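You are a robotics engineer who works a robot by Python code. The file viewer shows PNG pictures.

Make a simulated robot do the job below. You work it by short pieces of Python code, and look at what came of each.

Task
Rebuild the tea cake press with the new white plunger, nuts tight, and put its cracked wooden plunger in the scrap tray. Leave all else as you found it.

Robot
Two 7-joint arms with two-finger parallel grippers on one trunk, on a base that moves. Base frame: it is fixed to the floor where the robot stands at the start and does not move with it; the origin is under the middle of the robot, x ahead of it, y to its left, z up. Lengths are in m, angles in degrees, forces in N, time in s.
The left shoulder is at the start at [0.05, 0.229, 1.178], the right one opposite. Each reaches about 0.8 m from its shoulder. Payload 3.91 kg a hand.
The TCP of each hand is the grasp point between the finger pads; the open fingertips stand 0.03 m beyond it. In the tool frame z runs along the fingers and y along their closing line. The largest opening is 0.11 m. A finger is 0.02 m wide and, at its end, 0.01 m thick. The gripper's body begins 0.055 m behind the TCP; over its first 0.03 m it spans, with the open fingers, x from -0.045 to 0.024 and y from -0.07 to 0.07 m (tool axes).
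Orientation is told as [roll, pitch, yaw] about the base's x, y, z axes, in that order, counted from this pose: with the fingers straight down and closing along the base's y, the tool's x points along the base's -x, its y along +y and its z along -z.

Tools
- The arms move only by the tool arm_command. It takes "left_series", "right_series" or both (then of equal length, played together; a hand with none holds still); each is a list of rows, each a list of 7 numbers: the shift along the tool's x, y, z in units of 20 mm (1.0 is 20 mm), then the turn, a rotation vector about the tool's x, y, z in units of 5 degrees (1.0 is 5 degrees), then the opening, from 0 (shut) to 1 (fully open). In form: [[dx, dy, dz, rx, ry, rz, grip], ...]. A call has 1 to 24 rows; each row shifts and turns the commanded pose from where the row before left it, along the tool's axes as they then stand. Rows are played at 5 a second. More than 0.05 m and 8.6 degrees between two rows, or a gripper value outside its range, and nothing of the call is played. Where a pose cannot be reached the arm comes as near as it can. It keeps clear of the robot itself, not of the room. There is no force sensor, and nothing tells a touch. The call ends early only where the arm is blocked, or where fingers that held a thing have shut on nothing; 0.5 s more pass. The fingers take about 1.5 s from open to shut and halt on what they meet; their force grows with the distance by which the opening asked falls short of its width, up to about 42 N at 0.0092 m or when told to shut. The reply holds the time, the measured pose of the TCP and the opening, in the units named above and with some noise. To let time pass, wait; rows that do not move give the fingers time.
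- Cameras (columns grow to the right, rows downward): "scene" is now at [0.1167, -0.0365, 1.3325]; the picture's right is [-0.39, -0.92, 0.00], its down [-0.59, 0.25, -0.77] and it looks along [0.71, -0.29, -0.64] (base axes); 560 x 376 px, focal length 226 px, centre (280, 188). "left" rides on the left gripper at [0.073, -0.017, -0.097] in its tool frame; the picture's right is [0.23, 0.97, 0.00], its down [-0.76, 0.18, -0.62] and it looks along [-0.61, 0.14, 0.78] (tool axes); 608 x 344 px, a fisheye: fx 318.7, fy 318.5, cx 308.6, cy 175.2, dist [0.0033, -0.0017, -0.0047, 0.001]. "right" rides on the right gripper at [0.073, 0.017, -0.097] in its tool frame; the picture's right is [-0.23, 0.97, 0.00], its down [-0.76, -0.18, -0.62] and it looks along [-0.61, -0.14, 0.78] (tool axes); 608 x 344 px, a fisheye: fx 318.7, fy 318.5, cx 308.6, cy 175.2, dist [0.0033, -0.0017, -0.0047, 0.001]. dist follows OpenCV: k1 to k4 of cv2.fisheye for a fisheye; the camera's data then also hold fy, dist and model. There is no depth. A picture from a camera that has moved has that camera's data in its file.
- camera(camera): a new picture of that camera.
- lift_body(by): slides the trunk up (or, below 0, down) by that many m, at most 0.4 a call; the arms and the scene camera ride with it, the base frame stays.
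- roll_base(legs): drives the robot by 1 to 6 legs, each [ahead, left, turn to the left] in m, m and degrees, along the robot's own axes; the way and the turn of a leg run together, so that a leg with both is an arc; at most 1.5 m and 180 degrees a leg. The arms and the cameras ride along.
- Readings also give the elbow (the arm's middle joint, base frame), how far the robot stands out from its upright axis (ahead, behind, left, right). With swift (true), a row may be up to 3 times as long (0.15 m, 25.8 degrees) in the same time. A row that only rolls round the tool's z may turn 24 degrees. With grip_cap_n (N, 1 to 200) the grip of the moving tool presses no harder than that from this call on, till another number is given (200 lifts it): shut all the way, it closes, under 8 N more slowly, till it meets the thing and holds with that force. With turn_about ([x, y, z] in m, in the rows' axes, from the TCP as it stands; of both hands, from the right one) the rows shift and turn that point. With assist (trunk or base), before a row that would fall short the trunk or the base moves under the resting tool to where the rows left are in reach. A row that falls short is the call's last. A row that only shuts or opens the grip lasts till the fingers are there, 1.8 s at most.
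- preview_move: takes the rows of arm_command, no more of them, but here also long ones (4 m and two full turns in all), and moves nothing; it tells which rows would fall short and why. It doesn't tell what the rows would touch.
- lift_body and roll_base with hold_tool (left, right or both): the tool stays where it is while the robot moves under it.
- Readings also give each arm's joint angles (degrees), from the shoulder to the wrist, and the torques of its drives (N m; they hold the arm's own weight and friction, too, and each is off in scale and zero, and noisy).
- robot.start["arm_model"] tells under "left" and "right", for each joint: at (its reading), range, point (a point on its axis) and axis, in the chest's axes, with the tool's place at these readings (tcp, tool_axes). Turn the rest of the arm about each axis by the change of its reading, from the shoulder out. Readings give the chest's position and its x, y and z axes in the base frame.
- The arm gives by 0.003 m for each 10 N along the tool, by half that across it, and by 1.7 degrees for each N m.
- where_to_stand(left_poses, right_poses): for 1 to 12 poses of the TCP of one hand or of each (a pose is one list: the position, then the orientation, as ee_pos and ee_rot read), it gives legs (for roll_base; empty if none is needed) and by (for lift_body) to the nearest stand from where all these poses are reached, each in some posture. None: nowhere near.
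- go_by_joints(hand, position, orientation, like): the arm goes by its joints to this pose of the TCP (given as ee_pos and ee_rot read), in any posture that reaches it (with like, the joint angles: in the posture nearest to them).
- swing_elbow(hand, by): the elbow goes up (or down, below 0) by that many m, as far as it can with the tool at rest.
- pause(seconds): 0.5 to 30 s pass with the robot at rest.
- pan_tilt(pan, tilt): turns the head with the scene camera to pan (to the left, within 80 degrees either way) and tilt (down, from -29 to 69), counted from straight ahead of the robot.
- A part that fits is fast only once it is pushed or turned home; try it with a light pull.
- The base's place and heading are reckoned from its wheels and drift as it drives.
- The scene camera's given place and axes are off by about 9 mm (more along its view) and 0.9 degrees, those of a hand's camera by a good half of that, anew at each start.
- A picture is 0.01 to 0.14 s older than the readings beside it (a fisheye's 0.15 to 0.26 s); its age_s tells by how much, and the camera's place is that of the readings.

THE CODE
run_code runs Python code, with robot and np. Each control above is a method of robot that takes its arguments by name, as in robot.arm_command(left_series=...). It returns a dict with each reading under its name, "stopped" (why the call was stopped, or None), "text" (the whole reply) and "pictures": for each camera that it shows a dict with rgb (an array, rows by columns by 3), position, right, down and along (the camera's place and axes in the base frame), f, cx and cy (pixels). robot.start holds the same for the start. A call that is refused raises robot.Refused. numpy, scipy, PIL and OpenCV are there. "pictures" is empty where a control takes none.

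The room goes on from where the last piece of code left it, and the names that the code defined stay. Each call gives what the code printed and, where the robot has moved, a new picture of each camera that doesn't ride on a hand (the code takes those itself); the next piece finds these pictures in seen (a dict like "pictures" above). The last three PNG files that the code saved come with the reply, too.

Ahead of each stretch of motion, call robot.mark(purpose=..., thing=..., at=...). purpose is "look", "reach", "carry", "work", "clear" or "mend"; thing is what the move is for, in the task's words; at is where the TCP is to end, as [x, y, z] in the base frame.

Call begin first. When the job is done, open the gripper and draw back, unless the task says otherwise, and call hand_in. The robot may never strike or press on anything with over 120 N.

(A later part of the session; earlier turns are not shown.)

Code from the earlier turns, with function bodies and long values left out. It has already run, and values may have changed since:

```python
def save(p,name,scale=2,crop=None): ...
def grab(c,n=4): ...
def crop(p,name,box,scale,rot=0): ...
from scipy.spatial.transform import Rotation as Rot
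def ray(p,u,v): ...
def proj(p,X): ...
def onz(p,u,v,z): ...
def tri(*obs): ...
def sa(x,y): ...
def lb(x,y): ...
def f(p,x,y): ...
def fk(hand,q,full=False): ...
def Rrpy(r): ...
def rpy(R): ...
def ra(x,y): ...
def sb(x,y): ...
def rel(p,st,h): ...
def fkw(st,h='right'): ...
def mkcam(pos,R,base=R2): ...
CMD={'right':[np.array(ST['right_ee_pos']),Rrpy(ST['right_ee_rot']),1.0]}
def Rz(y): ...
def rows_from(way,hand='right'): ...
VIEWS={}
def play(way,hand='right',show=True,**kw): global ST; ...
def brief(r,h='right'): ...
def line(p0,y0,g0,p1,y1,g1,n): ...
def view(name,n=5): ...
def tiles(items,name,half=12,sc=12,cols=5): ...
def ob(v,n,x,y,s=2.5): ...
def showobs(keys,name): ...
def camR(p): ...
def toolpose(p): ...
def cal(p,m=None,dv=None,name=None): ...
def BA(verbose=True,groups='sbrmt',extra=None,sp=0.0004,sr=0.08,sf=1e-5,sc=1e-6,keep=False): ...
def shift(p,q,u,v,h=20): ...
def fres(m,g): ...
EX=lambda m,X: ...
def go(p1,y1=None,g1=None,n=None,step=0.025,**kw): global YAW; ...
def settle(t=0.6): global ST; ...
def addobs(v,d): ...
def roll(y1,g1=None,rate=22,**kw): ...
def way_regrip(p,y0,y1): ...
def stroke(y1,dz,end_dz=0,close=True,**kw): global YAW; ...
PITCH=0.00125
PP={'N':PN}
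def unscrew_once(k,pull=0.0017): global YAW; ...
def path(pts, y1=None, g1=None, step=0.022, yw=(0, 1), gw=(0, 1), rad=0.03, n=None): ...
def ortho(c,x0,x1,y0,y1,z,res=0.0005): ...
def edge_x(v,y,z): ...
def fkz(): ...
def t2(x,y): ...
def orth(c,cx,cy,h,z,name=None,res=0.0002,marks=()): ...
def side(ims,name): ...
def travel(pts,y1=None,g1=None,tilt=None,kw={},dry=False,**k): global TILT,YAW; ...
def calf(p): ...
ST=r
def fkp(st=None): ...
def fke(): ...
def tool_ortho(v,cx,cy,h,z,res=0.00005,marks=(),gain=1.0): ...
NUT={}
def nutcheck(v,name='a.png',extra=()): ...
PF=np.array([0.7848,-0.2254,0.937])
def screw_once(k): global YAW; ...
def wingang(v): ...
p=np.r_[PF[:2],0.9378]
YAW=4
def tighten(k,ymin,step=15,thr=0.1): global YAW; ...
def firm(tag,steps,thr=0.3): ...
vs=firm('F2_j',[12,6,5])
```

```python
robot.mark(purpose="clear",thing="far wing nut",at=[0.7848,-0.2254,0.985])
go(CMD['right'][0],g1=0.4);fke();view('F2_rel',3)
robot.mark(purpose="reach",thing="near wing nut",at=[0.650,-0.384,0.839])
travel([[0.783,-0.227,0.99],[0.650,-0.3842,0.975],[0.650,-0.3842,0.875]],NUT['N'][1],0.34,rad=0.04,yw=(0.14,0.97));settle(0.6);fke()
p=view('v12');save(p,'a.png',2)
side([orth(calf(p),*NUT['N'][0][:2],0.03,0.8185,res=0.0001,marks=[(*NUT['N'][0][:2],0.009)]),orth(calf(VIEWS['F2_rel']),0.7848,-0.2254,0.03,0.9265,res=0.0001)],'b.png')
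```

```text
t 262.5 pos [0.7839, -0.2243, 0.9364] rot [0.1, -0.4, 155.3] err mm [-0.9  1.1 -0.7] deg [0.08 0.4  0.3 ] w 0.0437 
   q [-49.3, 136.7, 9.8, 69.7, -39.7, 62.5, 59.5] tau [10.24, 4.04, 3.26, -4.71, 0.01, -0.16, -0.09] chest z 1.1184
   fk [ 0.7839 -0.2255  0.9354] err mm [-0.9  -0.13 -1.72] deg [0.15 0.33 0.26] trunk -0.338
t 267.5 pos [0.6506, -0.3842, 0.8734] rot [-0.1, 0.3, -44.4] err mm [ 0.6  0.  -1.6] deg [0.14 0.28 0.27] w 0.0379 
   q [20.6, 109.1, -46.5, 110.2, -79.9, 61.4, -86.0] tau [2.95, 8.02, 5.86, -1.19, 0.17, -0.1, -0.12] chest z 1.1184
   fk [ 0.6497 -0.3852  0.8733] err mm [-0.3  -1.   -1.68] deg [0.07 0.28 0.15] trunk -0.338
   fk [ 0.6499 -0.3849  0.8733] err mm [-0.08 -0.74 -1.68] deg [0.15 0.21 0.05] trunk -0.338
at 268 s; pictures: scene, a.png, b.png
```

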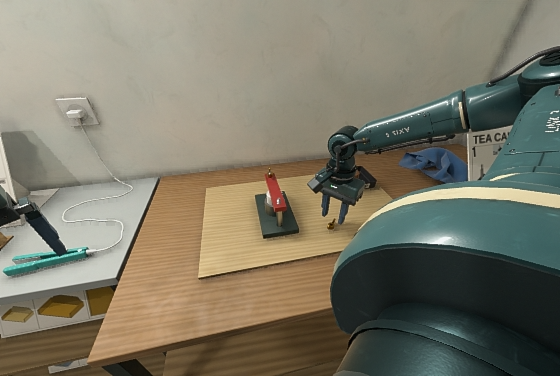

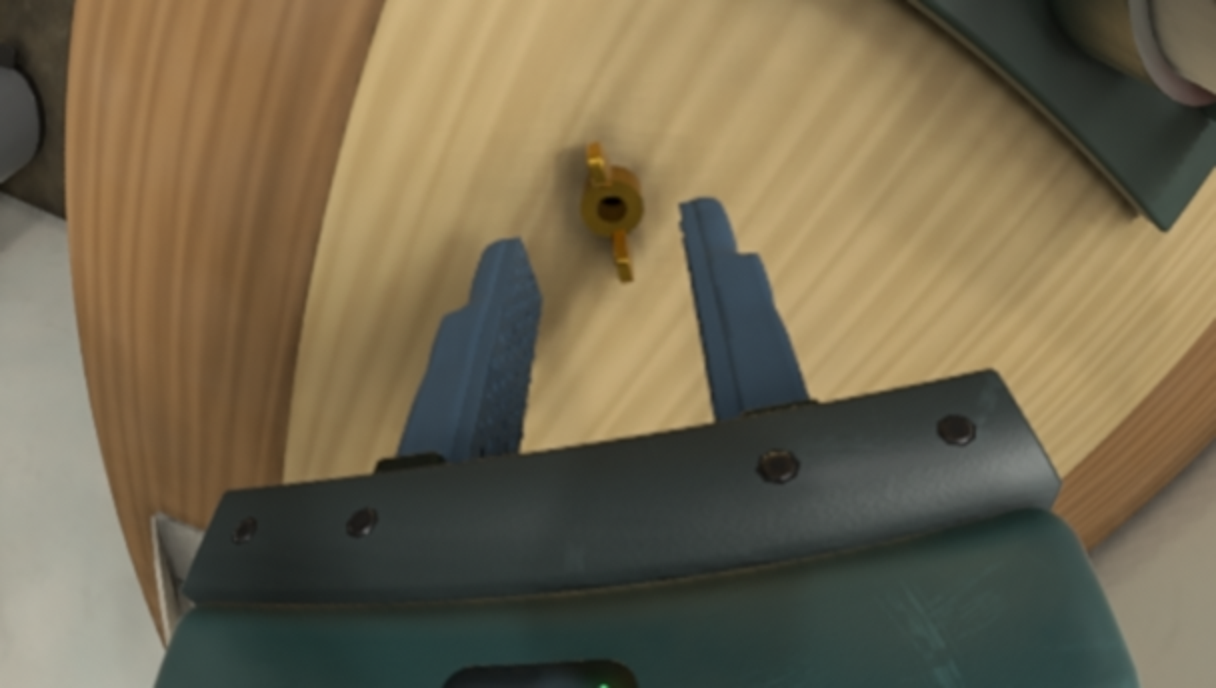

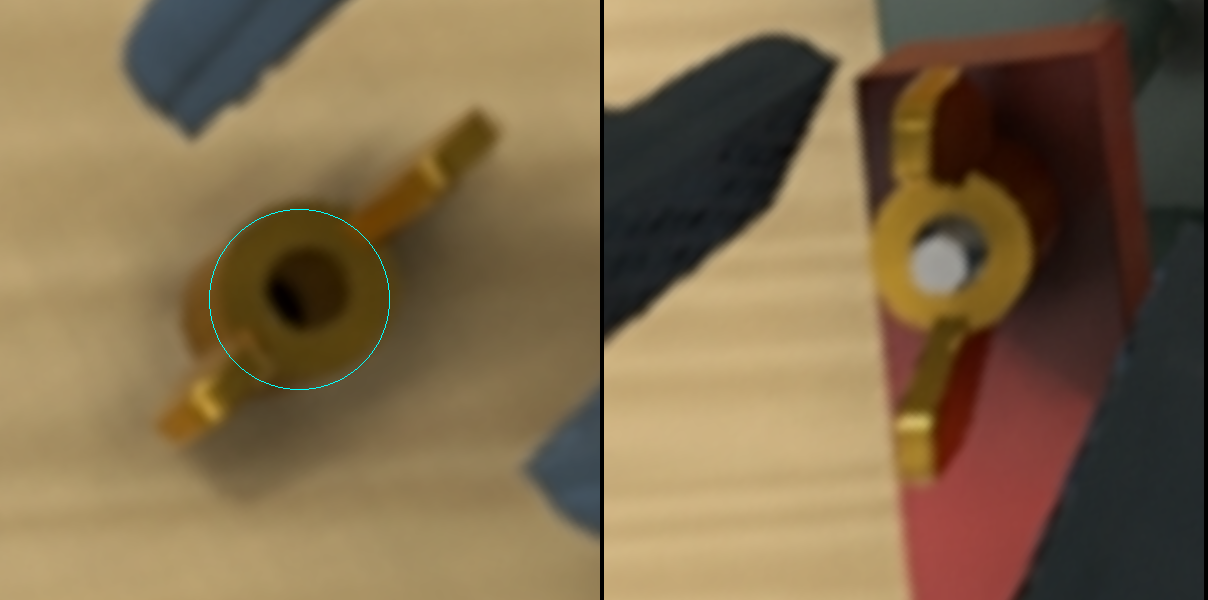

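```python
CMD['right'][0]=CMD['right'][0]+[-0.0002,-0.0005,-0.0015]
travel([[0.6509,-0.3842,0.8396]],g1=0.3,n=4);settle(0.5);fke()
view('N2_open')
side([tool_ortho(v,0,0,0.016,0.0212,res=0.00008,marks=[(0,0,0.009),(0,0,0.0042)],gain=1.5) for v in ['g0','F2_a','N2_open']],'a.png')
for y in [50,55,59]: travel([[0.651,-0.38,0.972],[0.6566,-0.2397,0.974],[0.6566,-0.2397,0.9545]],y,rad=0.045,yw=(0.1,0.9),dry=True)
```

```text
t 269.3 pos [0.6532, -0.3839, 0.8405] rot [-0.1, 0.2, -44.7] err mm [2.3 0.3 0.9] deg [ 0.07  0.21 -0.03] w 0.0347 
   q [18.3, 105.0, -47.8, 108.2, -83.8, 58.6, -84.6] tau [3.09, 7.77, 6.31, -0.59, 0.03, -0.07, -0.08] chest z 1.1184
   fk [ 0.6519 -0.3842  0.8396] err mm [ 1.02 -0.02 -0.03] deg [ 0.15  0.26 -0.02] trunk -0.338
   fk [ 0.6522 -0.3843  0.8396] err mm [ 1.28 -0.08 -0.  ] deg [0.09 0.19 0.06] trunk -0.338
15 every row is in reach
15 every row is in reach
16 every row is in reach
at 270 s; pictures: scene, a.png
```

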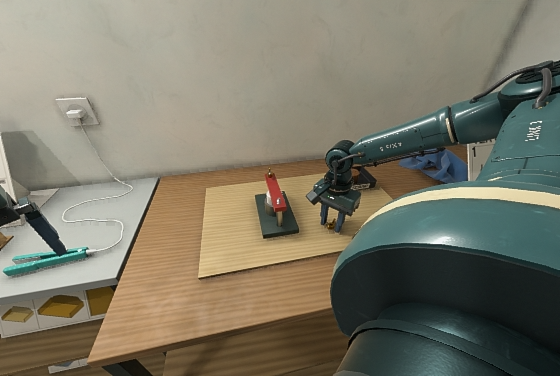

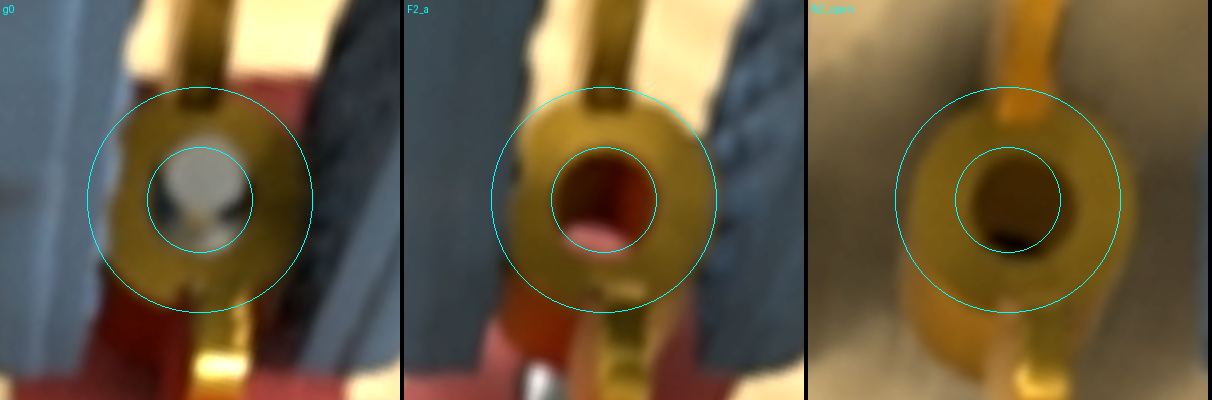

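```python
ref=np.mean([fkp(VIEWS[v]['st']) for v in ['g0','g1','g2','g3','g5','N2.65','N3.65']],0);print(ref,[fkp(VIEWS[v]['st'])[:2] for v in ['g0','g2','g3','g5']])
q=CMD['right'][0]+[-0.001,-0.0004,-0.0002]
play([(q,Rz(YAW),0.25),(q,Rz(YAW),0.0)],grip_cap_n=35);fke()
assert 0.014<ST['right_gripper_width']<0.02
robot.mark(purpose="carry",thing="near wing nut",at=[ref[0],ref[1],0.941])
travel([[0.651,-0.38,0.972],[*ref[:2],0.974],[*ref[:2],0.9555]],57,rad=0.045,yw=(0.1,0.9));settle(0.7);fke()
p=view('N2_a');save(p,'b.png',2)
nutcheck('N2_a',extra=['N_up2'])
```

```text
[ 0.6567 -0.2398  0.9387] [array([ 0.6579, -0.24  ]), array([ 0.6564, -0.2396]), array([ 0.6567, -0.2396]), array([ 0.6565, -0.2402])]
t 270.9 pos [0.6516, -0.3847, 0.8397] rot [-0.1, 0.2, -44.7] err mm [ 1.7 -0.1  0.3] deg [ 0.07  0.21 -0.03] w 0.017 
   q [18.3, 105.3, -48.1, 108.4, -83.7, 58.3, -84.7] tau [3.42, 8.37, 5.9, -0.47, 0.14, 0.01, -0.14] chest z 1.1184
   fk [ 0.6509 -0.3854  0.8395] err mm [ 1.02 -0.84  0.09] deg [0.1  0.27 0.03] trunk -0.338
t 274.6 pos [0.6589, -0.2391, 0.9568] rot [0.4, -0.2, 57.2] err mm [2.2 0.7 1.3] deg [0.39 0.23 0.2 ] w 0.017 
   q [45.6, 72.8, -31.9, 106.3, -97.3, 107.3, -168.3] tau [6.25, 5.48, 7.18, 1.36, 0.05, -0.14, -0.2] chest z 1.1183
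   fk [ 0.6573 -0.2396  0.9563] err mm [0.63 0.22 0.83] deg [0.35 0.26 0.26] trunk -0.338
   fk [ 0.6576 -0.2403  0.9565] err mm [ 0.88 -0.5   0.96] deg [0.31 0.23 0.06] trunk -0.338
at 275 s; pictures: scene, b.png, a.png
```

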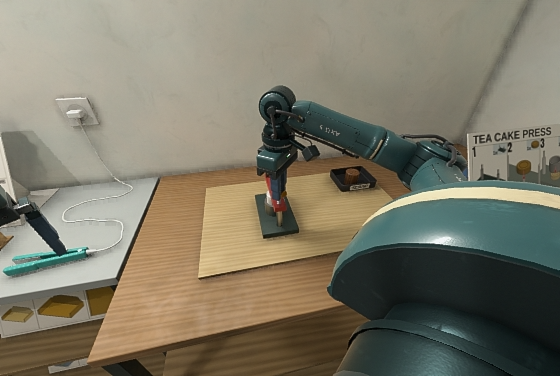

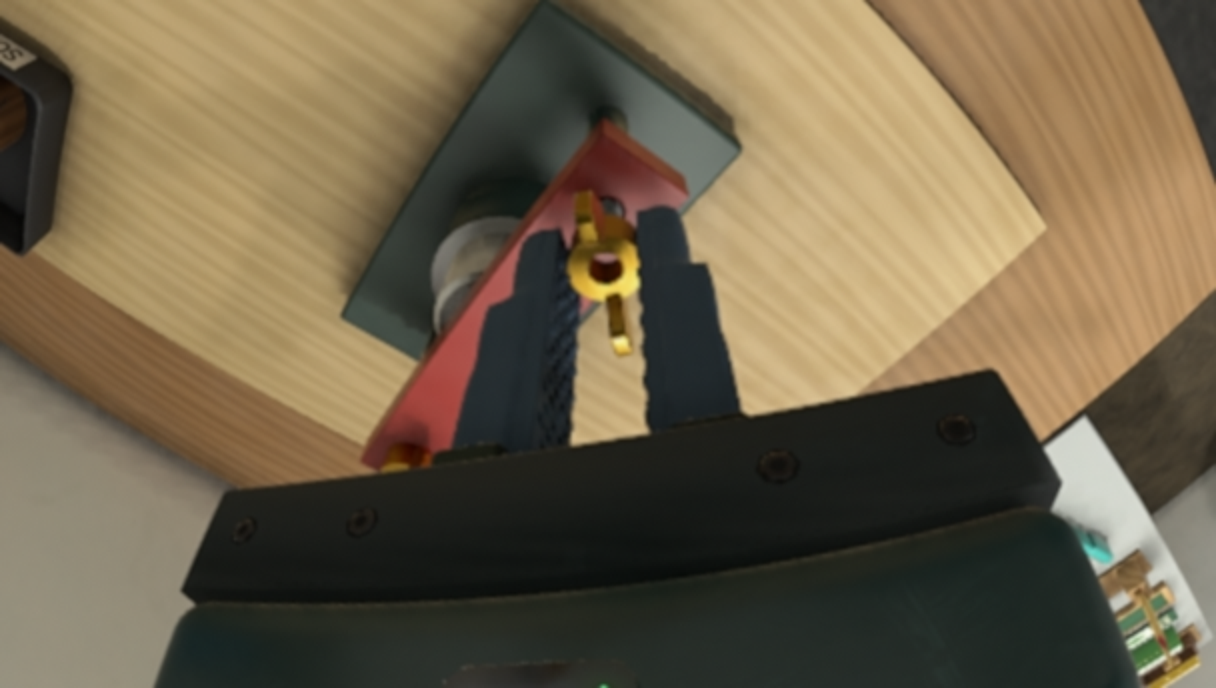

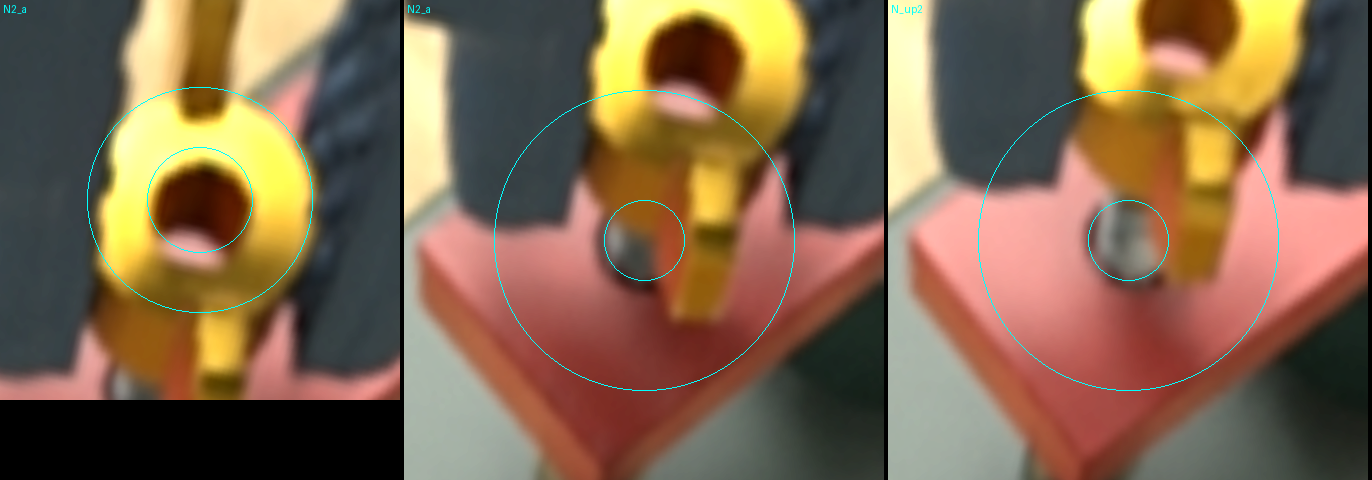

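```python
print(ST['right_elbow'])
PN=np.array([0.6568,-0.2395,0.937]);PP['N']=PN
travel([[*PN[:2],0.952],[*PN[:2],0.9472]],53,n=4,rad=0.0005)
if fkz()<0.0022:
    travel([[*PN[:2],0.9405]],46,n=3)
settle(0.5);fke();view('N2_c');print(ST['right_elbow'])
tiles([(n,VIEWS[n],303,135) for n in ['N3.65','F2_c','N2_c']],'c.png',half=30,sc=8,cols=3)
P_=CMD['right'][0]
for y in [-280,-290,-295,-300]:
    print(y,robot.preview_move(right_series=rows_from(line(P_,YAW,0,P_,y,0,int(np.ceil(abs(y-YAW)/20)))))['text'][:150])
```

```text
[0.5366, -0.5002, 1.0569]
t 276.3 pos [0.6572, -0.2393, 0.9482] rot [0.0, 0.0, 53.4] err mm [0.4 0.2 1. ] deg [0.  0.  0.4] w 0.017 
   q [47.4, 74.0, -36.0, 106.5, -97.0, 104.9, -164.2] tau [5.09, 4.99, 5.58, 1.72, 0.25, 0.16, -0.1] chest z 1.1187
   fk [ 0.6575 -0.2395  0.9489] err mm [ 0.71 -0.03  1.69] deg [0.02 0.03 0.36] trunk -0.338
t 277.2 pos [0.6588, -0.2388, 0.9418] rot [-0.1, -0.2, 46.2] err mm [2.  0.7 1.3] deg [ 0.07 -0.21  0.2 ] w 0.017 
   q [46.2, 74.2, -36.2, 106.7, -97.7, 103.5, -157.2] tau [6.06, 4.57, 6.22, 1.76, 0.74, 0.45, -0.08] chest z 1.1186
   fk [ 0.6578 -0.2396  0.9408] err mm [ 1.04 -0.07  0.28] deg [ 0.02 -0.23  0.27] trunk -0.338
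   fk [ 0.6578 -0.2396  0.9408] err mm [ 1.04 -0.08  0.28] deg [ 0.01 -0.23  0.27] trunk -0.338
[0.5346, -0.5029, 1.0614]
-280 every row is in reach
-290 right hand would fall short: row 17 (row 17: joint 6, 7 at its end (1 is at the shoulder); short by 0.001 m and 3.0 degrees; another posture of the ar
-295 right hand would fall short: row 18 (row 18: joint 6, 7 at its end (1 is at the shoulder); short by 0.002 m and 8.0 degrees; another posture of the ar
-300 right hand would fall short: row 18 (row 18: joint 6, 7 at its end (1 is at the shoulder); short by 0.002 m and 13.0 degrees; another posture of the a
at 278 s; pictures: scene, c.png
```

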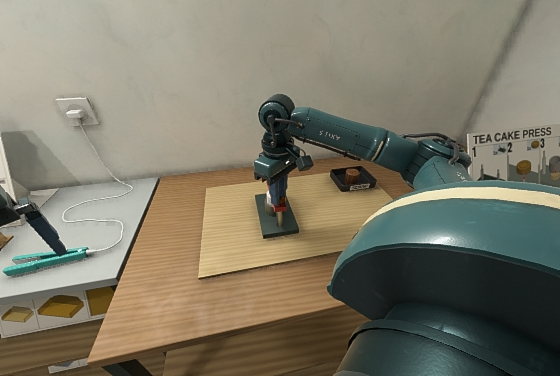

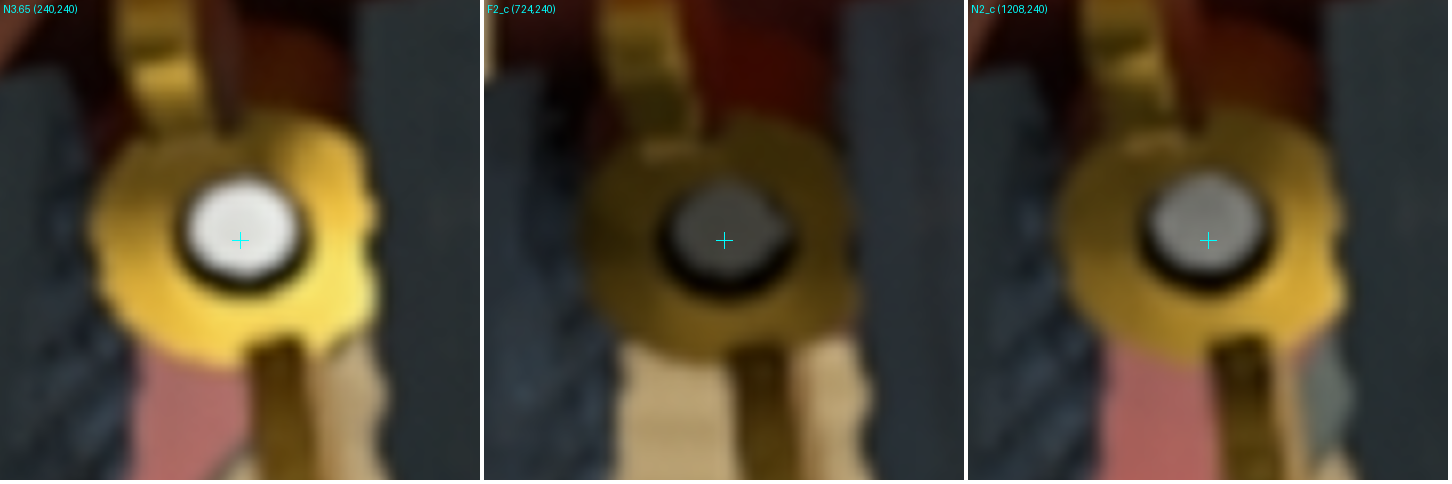

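```python
PN=np.array([0.6571,-0.2398,0.937]);PP['N']=PN
robot.mark(purpose="work",thing="near wing nut",at=[0.6571,-0.2398,0.9366])
p0=CMD['right'][0].copy();p1=np.r_[PN[:2],0.9393];p2=np.r_[PN[:2],0.9383]
w=line(p0,46,0,p1,38,0,1)+line(p1,38,0,p2,-282,0,16)
t=robot.preview_move(right_series=rows_from(w))['text'];print(t);assert 'every row' in t
play(w);YAW=-282;settle(0.5);fke();view('N2_d');print(ST['right_elbow'],wingang('N2_d'))
tiles([(n,VIEWS[n],303,135) for n in ['N2.65','N3.65','N2_d']],'c.png',half=24,sc=10,cols=3)
save(VIEWS['N2_d'],'a.png',2)
```

```text
every row is in reach
t 281.6 pos [0.658, -0.2383, 0.9397] rot [0.1, -0.2, 78.2] err mm [0.9 1.5 1.4] deg [0.22 0.06 0.2 ] w 0.017 
   q [40.5, 71.7, -28.6, 106.6, -99.9, 106.2, 170.3] tau [5.03, 5.81, 5.88, 1.66, 0.21, 0.09, -0.05] chest z 1.1188
   fk [ 0.6577 -0.2392  0.9401] err mm [0.65 0.57 1.82] deg [ 0.32 -0.13  0.03] trunk -0.338
[0.533, -0.5008, 1.049] 10.5
at 282 s; pictures: scene, c.png, a.png
```

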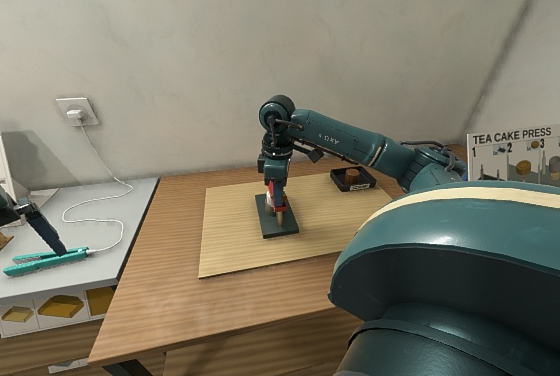

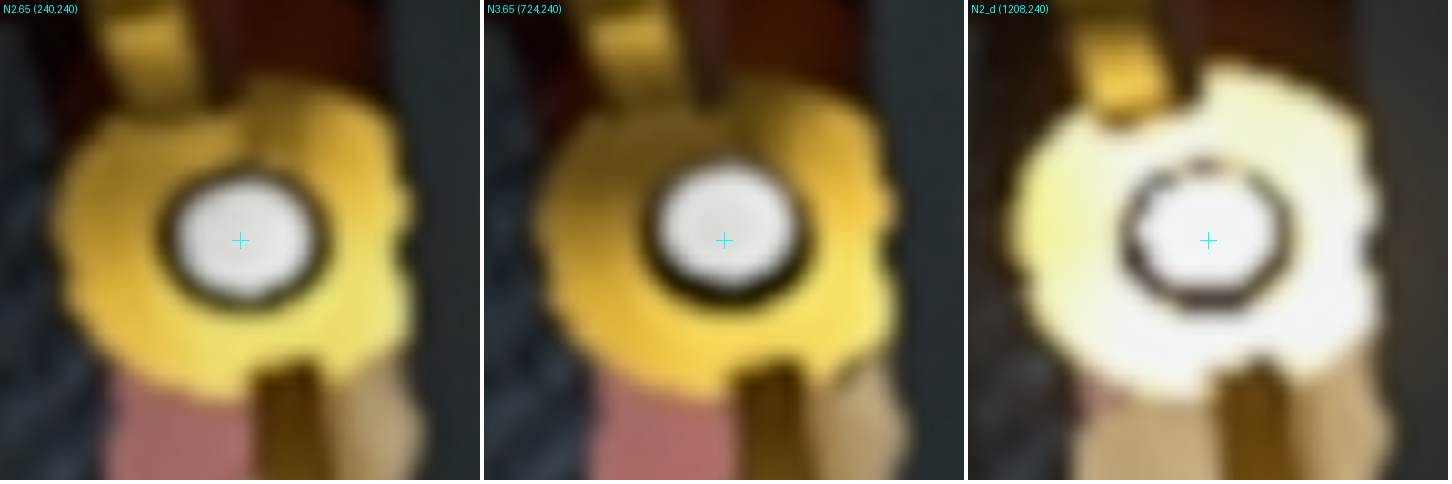

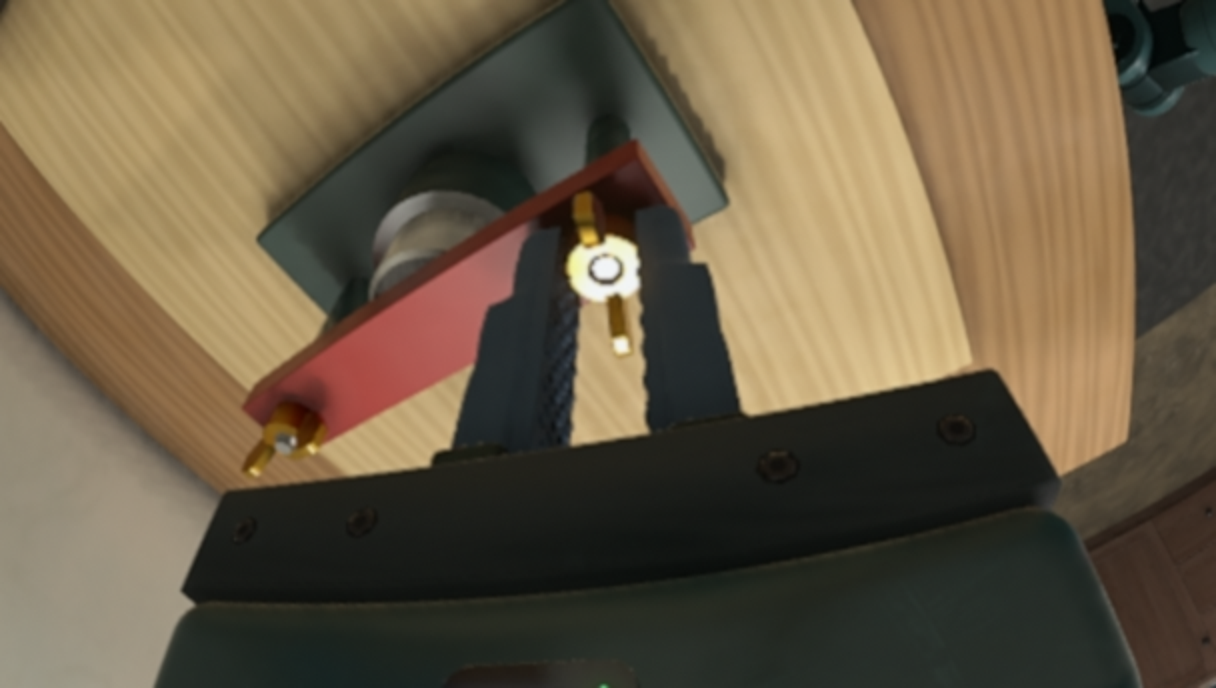

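```python
def screw_from(y0,y1,z,tag):
    global YAW
    w=way_regrip(np.r_[PN[:2],z],YAW,y0);t=robot.preview_move(right_series=rows_from(w))['text'];assert 'every row' in t,t
    play(w,show=False);YAW=y0;fke();view(tag+'o',2)
    P_=CMD['right'][0];t=robot.preview_move(right_series=rows_from(line(P_,YAW,0,P_,y1,0,int(np.ceil(abs(y1-YAW)/20)))))['text'];assert 'every row' in t,t
    stroke(y1,-PITCH*(y0-y1)/360);fke();view(tag,3)
screw_from(56,-281,0.9405,'N2_e')
screw_from(-57,-281,0.9393,'N2_f')
tiles([(n,VIEWS[n],303,135) for n in ['N2_eo','N2_e','N2_fo','N2_f']],'c.png',half=44,sc=4,cols=4)
tiles([(n,VIEWS[n],303,135) for n in ['g5','N2_e','N2_f']],'b.png',half=24,sc=10,cols=3)
```

```text
fk [ 0.6569 -0.2397  0.9396] err mm [-0.24  0.06 -0.89] deg [0.23 0.02 0.19] trunk -0.338
t 291.5 pos [0.658, -0.239, 0.9402] rot [0.1, -0.1, 79.1] err mm [0.9 0.8 0.9] deg [0.12 0.08 0.1 ] w 0.0157 
   q [40.3, 71.7, -28.5, 106.7, -99.9, 106.3, 169.3] tau [6.25, 5.31, 6.56, 2.1, 0.23, -0.04, -0.12] chest z 1.1188
   fk [ 0.6573 -0.2396  0.9392] err mm [ 0.16  0.2  -0.16] deg [ 0.1  -0.01  0.26] trunk -0.338
   fk [ 0.6581 -0.2397  0.9374] err mm [ 0.96  0.11 -1.88] deg [-0.23  0.04  0.32] trunk -0.338
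t 299.0 pos [0.6588, -0.2373, 0.9377] rot [-0.2, -0.1, 79.1] err mm [ 1.7  2.5 -0.8] deg [ 0.06 -0.22  0.1 ] w 0.0157 
   q [40.3, 71.9, -29.1, 106.7, -99.9, 105.7, 169.3] tau [6.23, 5.4, 6.83, 1.62, 0.12, -0.02, -0.24] chest z 1.1188
   fk [ 0.6572 -0.2395  0.9366] err mm [ 0.13  0.3  -1.96] deg [0.07 0.01 0.28] trunk -0.338
at 299 s; pictures: scene, c.png, b.png
```

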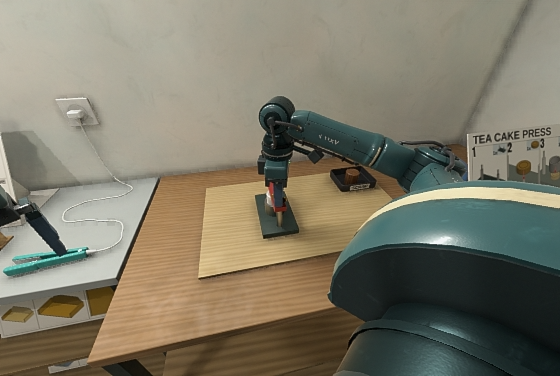

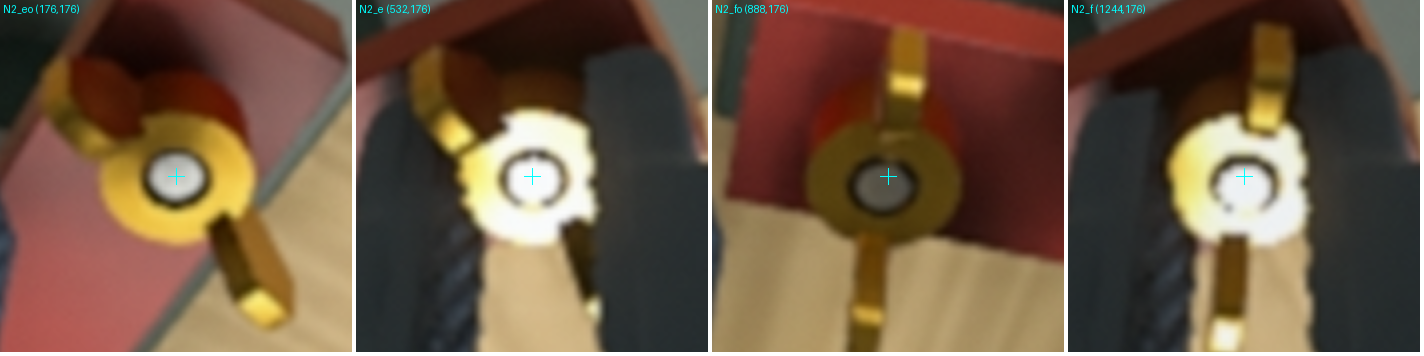

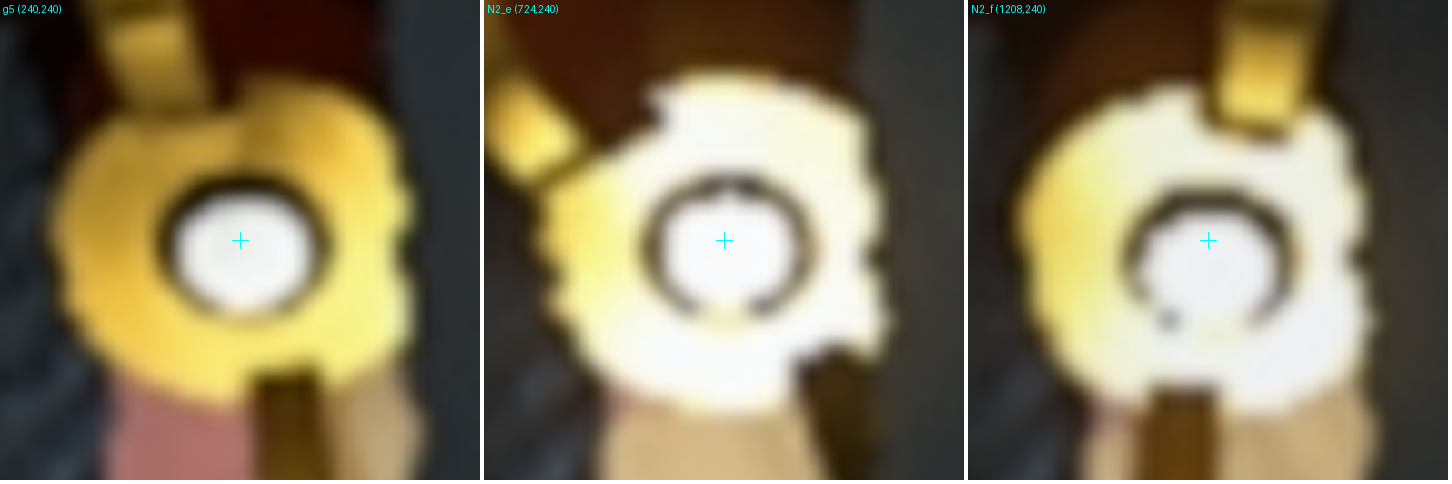

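```python
CMD['right'][0]=CMD['right'][0]+[0,0,-0.0018]
screw_from(56,-281,0.939,'N2_g')
w=way_regrip(np.r_[PN[:2],0.9385],YAW,56);play(w,show=False);YAW=56;settle(0.5);fke();view('N2_ho',3)
tiles([(n,VIEWS[n],303,135) for n in ['g5','N2_go','N2_g','g4','N2_ho']],'b.png',half=24,sc=10,cols=3)
save(VIEWS['N2_ho'],'a.png',2)
```

```text
fk [ 0.6569 -0.2389  0.9394] err mm [-0.16  0.95  0.36] deg [0.16 0.03 0.27] trunk -0.338
t 308.4 pos [0.6582, -0.2375, 0.939] rot [-0.1, -0.2, 79.0] err mm [1.1 2.3 1.2] deg [ 0.18 -0.14 -0.  ] w 0.0169 
   q [40.4, 71.8, -28.9, 106.7, -99.9, 105.9, 169.5] tau [5.7, 5.52, 5.31, 0.9, -0.03, 0.67, -0.11] chest z 1.1188
   fk [ 0.6574 -0.2391  0.938 ] err mm [0.3  0.65 0.18] deg [ 0.16 -0.06  0.09] trunk -0.338
   fk [ 0.6577 -0.2399  0.9386] err mm [ 0.6  -0.12  0.11] deg [-0.04  0.1   0.06] trunk -0.338
at 313 s; pictures: scene, b.png, a.png
```

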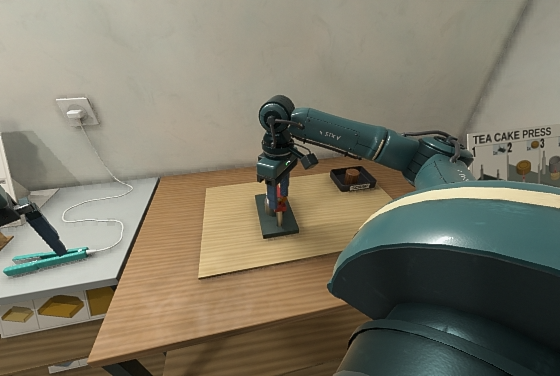

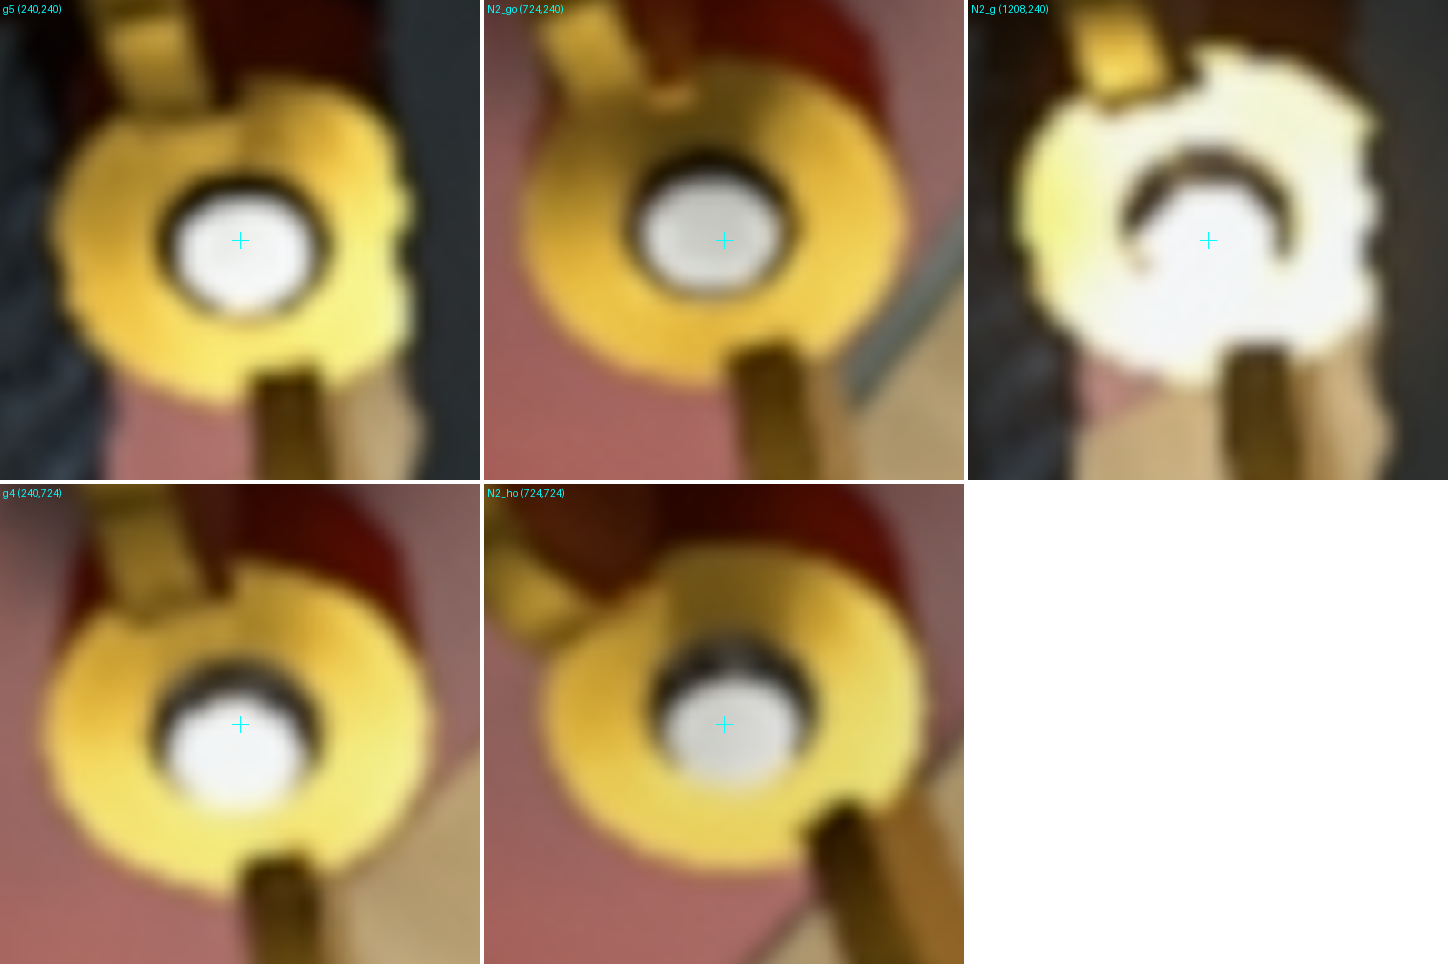

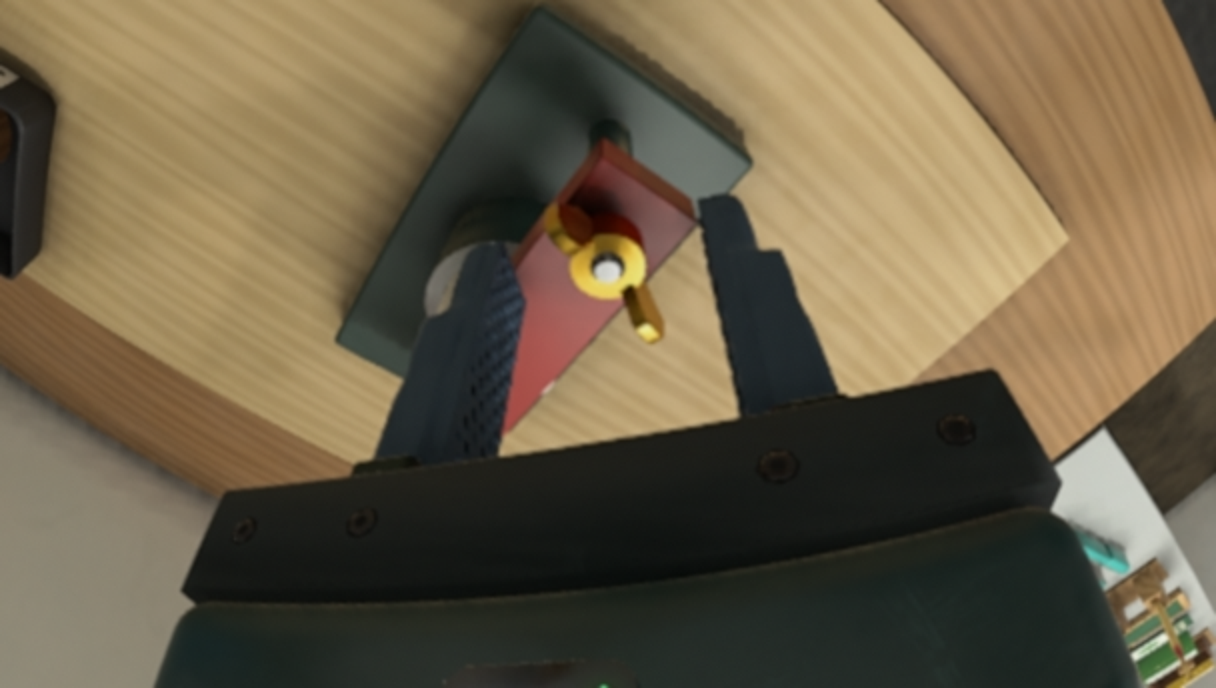

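```python
q=np.r_[PN[:2],0.9378];q2=np.r_[PN[:2],0.937]
play([(q,Rz(56),0.36),(q,Rz(56),0.0)]+line(q,56,0,q2,-184,0,12));YAW=-184;fke()
assert ST['right_joint torques'][6]<0.15
vs=firm('N2_j',[10,6,5,4],thr=0.33)
side([orth(calf(VIEWS[v]),0.6567,-0.2398,0.027,0.9265,res=0.00015) for v in ['v4']+vs[-3:]],'c.png')
save(VIEWS[vs[-1]],'a.png',2)
```

```text
t 317.3 pos [0.6587, -0.2381, 0.9387] rot [0.0, 0.2, 176.3] err mm [1.6 1.7 1.7] deg [-0.01 -0.2   0.3 ] w 0.0163 
   q [42.7, 73.1, -32.3, 106.9, -99.0, 104.5, 72.6] tau [4.83, 5.16, 5.45, 1.31, 0.11, -0.18, 0.38] chest z 1.1188
   fk [ 0.6572 -0.2397  0.9379] err mm [0.12 0.14 0.87] deg [-0.05 -0.27  0.33] trunk -0.338
Traceback (most recent call last):
  File "code79", line 4, in <module>
    assert ST['right_joint torques'][6]<0.15
           ^^^^^^^^^^^^^^^^^^^^^^^^^^^^^^^^^
AssertionError
at 317 s; pictures: scene
```

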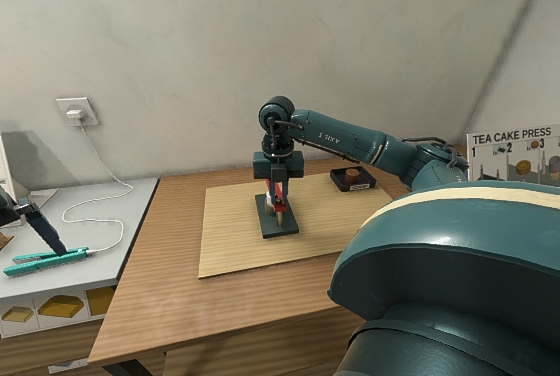

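```python
settle(0.5);brief(ST);view('N2_h')
side([orth(calf(VIEWS[v]),0.6567,-0.2398,0.035,0.9265,res=0.00015) for v in ['v4','g0','N2_h']],'c.png')
tiles([(n,VIEWS[n],303,135) for n in ['g0','F2_j2','N2_h']],'b.png',half=24,sc=10,cols=3)
side([orth(calf(VIEWS[v]),0.67,-0.24,0.07,0.827,res=0.00025) for v in ['g0','N2_h']],'a.png')
```

```text
t 317.8 pos [0.6587, -0.2381, 0.9387] rot [-0.1, 0.2, 176.3] err mm [1.6 1.7 1.7] deg [ 0.09 -0.21  0.3 ] w 0.0163 
   q [42.7, 73.1, -32.3, 106.9, -99.0, 104.5, 72.7] tau [5.3, 4.61, 5.15, 0.65, 0.15, 0.13, 0.21] chest z 1.1188
at 318 s; pictures: scene, c.png, b.png, a.png
```

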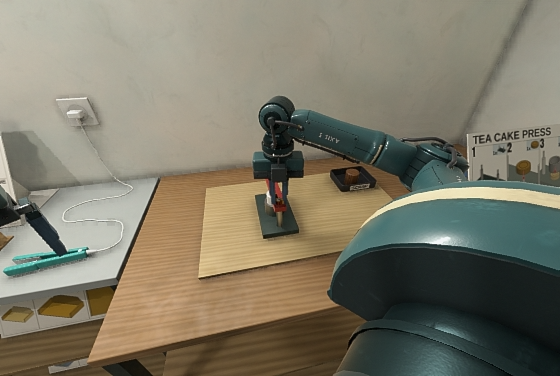

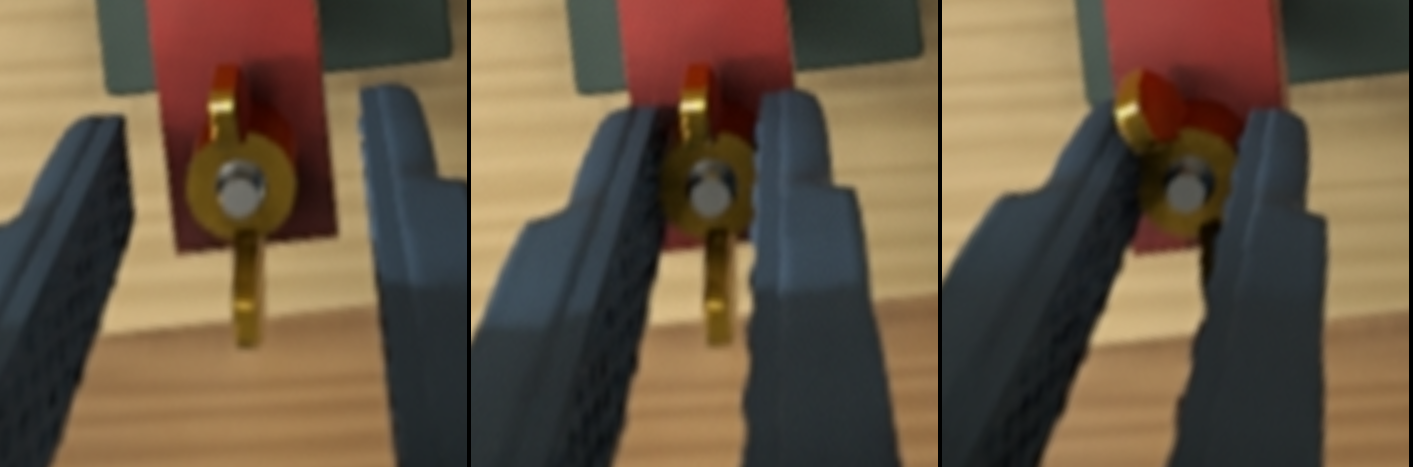

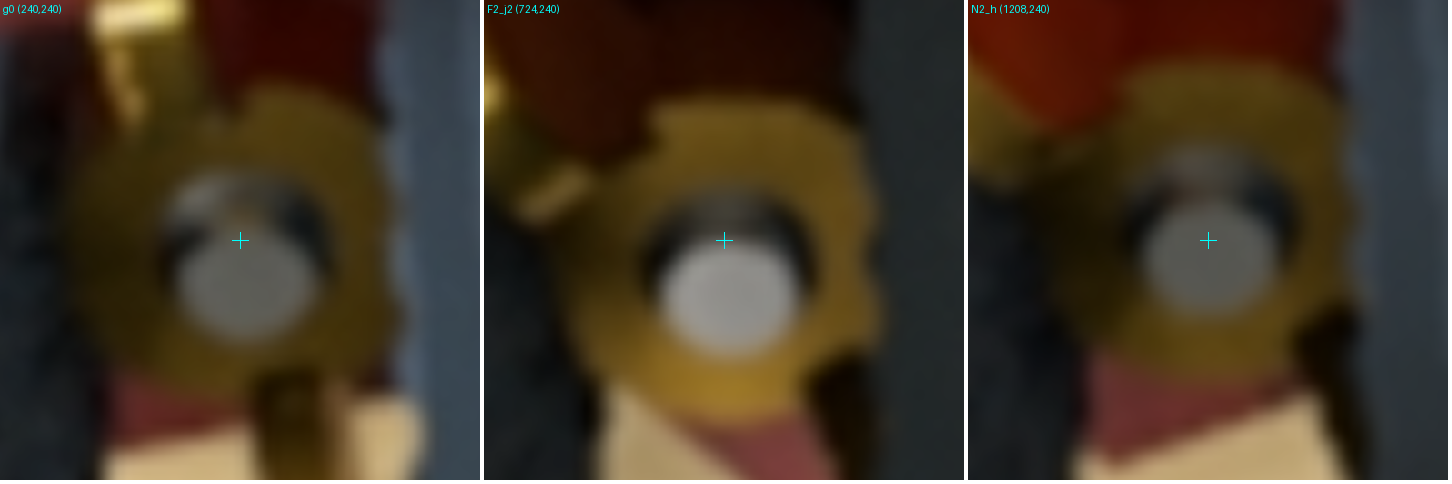

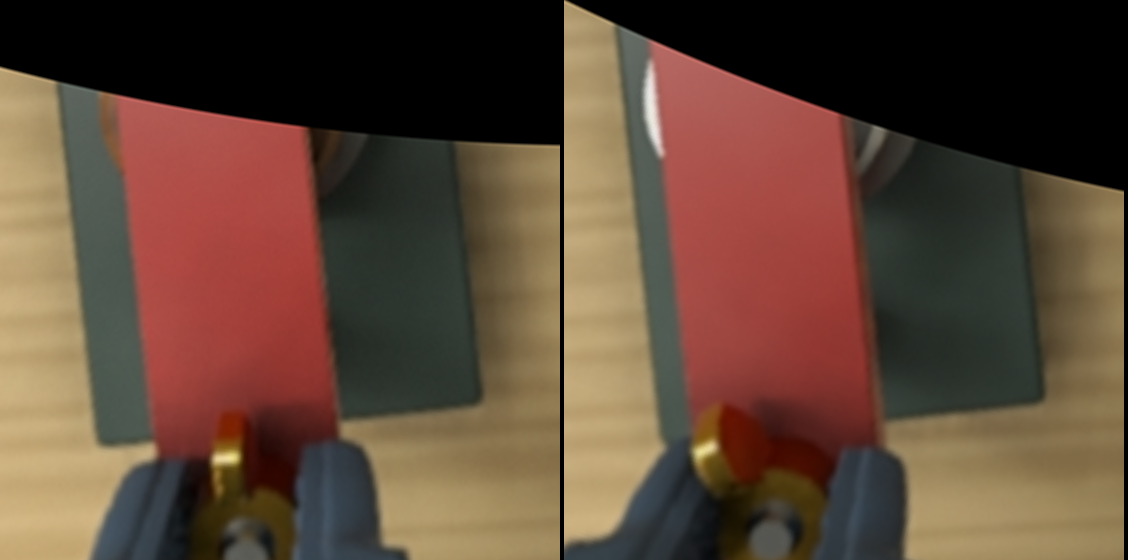

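```python
robot.mark(purpose="clear",thing="near wing nut",at=[0.64,-0.27,1.06])
go(CMD['right'][0],g1=0.42);view('N2_rel',3)
try:
    travel([[0.657,-0.24,1.0],[0.64,-0.27,1.06]],g1=1.0,gw=(0.1,1),n=8)
except RuntimeError as e:
    print(e)
settle(1.0);print(ST['text'])
p=view('end');S5=grab('scene',6)
crop(S5,'a.png',(235,145,385,250),8)
side([orth(calf(VIEWS[v]),0.6567,-0.2398,0.035,0.9265,res=0.00015) for v in ['v4','N2_rel']]+[orth(calf(VIEWS['N2_g']),0.7848,-0.2254,0.035,0.9265,res=0.00015)],'b.png')
save(p,'c.png',2)
```

```text
t 318.5 pos [0.6583, -0.239, 0.9357] rot [0.0, -0.3, 176.1] err mm [ 1.2  0.8 -1.3] deg [0.02 0.3  0.1 ] w 0.0464 
   q [42.5, 73.0, -32.4, 106.5, -98.7, 104.4, 72.6] tau [6.81, 5.03, 6.79, 1.47, 0.09, -0.04, -0.2] chest z 1.1188
t 320.6 pos [0.6418, -0.2698, 1.0589] rot [-0.1, 0.1, 176.1] err mm [ 1.8  0.2 -1.1] deg [ 0.09 -0.11  0.1 ] w 0.1097 
   q [81.5, 80.4, -55.6, 107.1, -83.4, 115.2, 74.5] tau [5.38, 0.98, 6.78, -0.12, 0.08, -0.16, -0.17] chest z 1.12
   fk [ 0.6402 -0.2705  1.0587] err mm [ 0.22 -0.52 -1.29] deg [ 0.01 -0.08  0.07] trunk -0.338
time: 321.6
left_ee_pos: [0.4263, 0.15, 1.0254]
left_ee_rot: [0.0, 0.0, 42.8]
left_gripper_width: 0.11
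left_joint angles: [105.7, 15.0, -95.1, 78.6, -74.9, 92.1, -116.8]
left_joint torques: [15.52, 0.37, 6.24, 0.19, -0.19, -0.03, 0.04]
left_elbow: [0.1377, 0.237, 1.2002]
right_ee_pos: [0.6417, -0.2697, 1.0588]
right_ee_rot: [-0.2, 0.1, 176.1]
right_gripper_width: 0.1097
right_joint angles: [81.4, 80.3, -55.5, 107.1, -83.4, 115.1, 74.5]
right_joint torques: [5.54, 1.09, 6.3, -0.12, 0.1, -0.07, -0.17]
right_elbow: [0.5317, -0.5185, 1.122]
trunk travel left (down, up): [-0.338, 0.165]
robot x, y, heading: [0.0818, -0.2105, 42.8]
stands out: [0.542, 0.295, 0.352, 0.594]
chest position: [0.0827, -0.2097, 1.12]
chest axes: [[0.7333, 0.6799, 0.0], [-0.6799, 0.7333, 0.0], [0.0, 0.0, 1.0]]
head pan, tilt: [-48.0, 35.0]
at 322 s; pictures: scene, a.png, b.png, c.png
```

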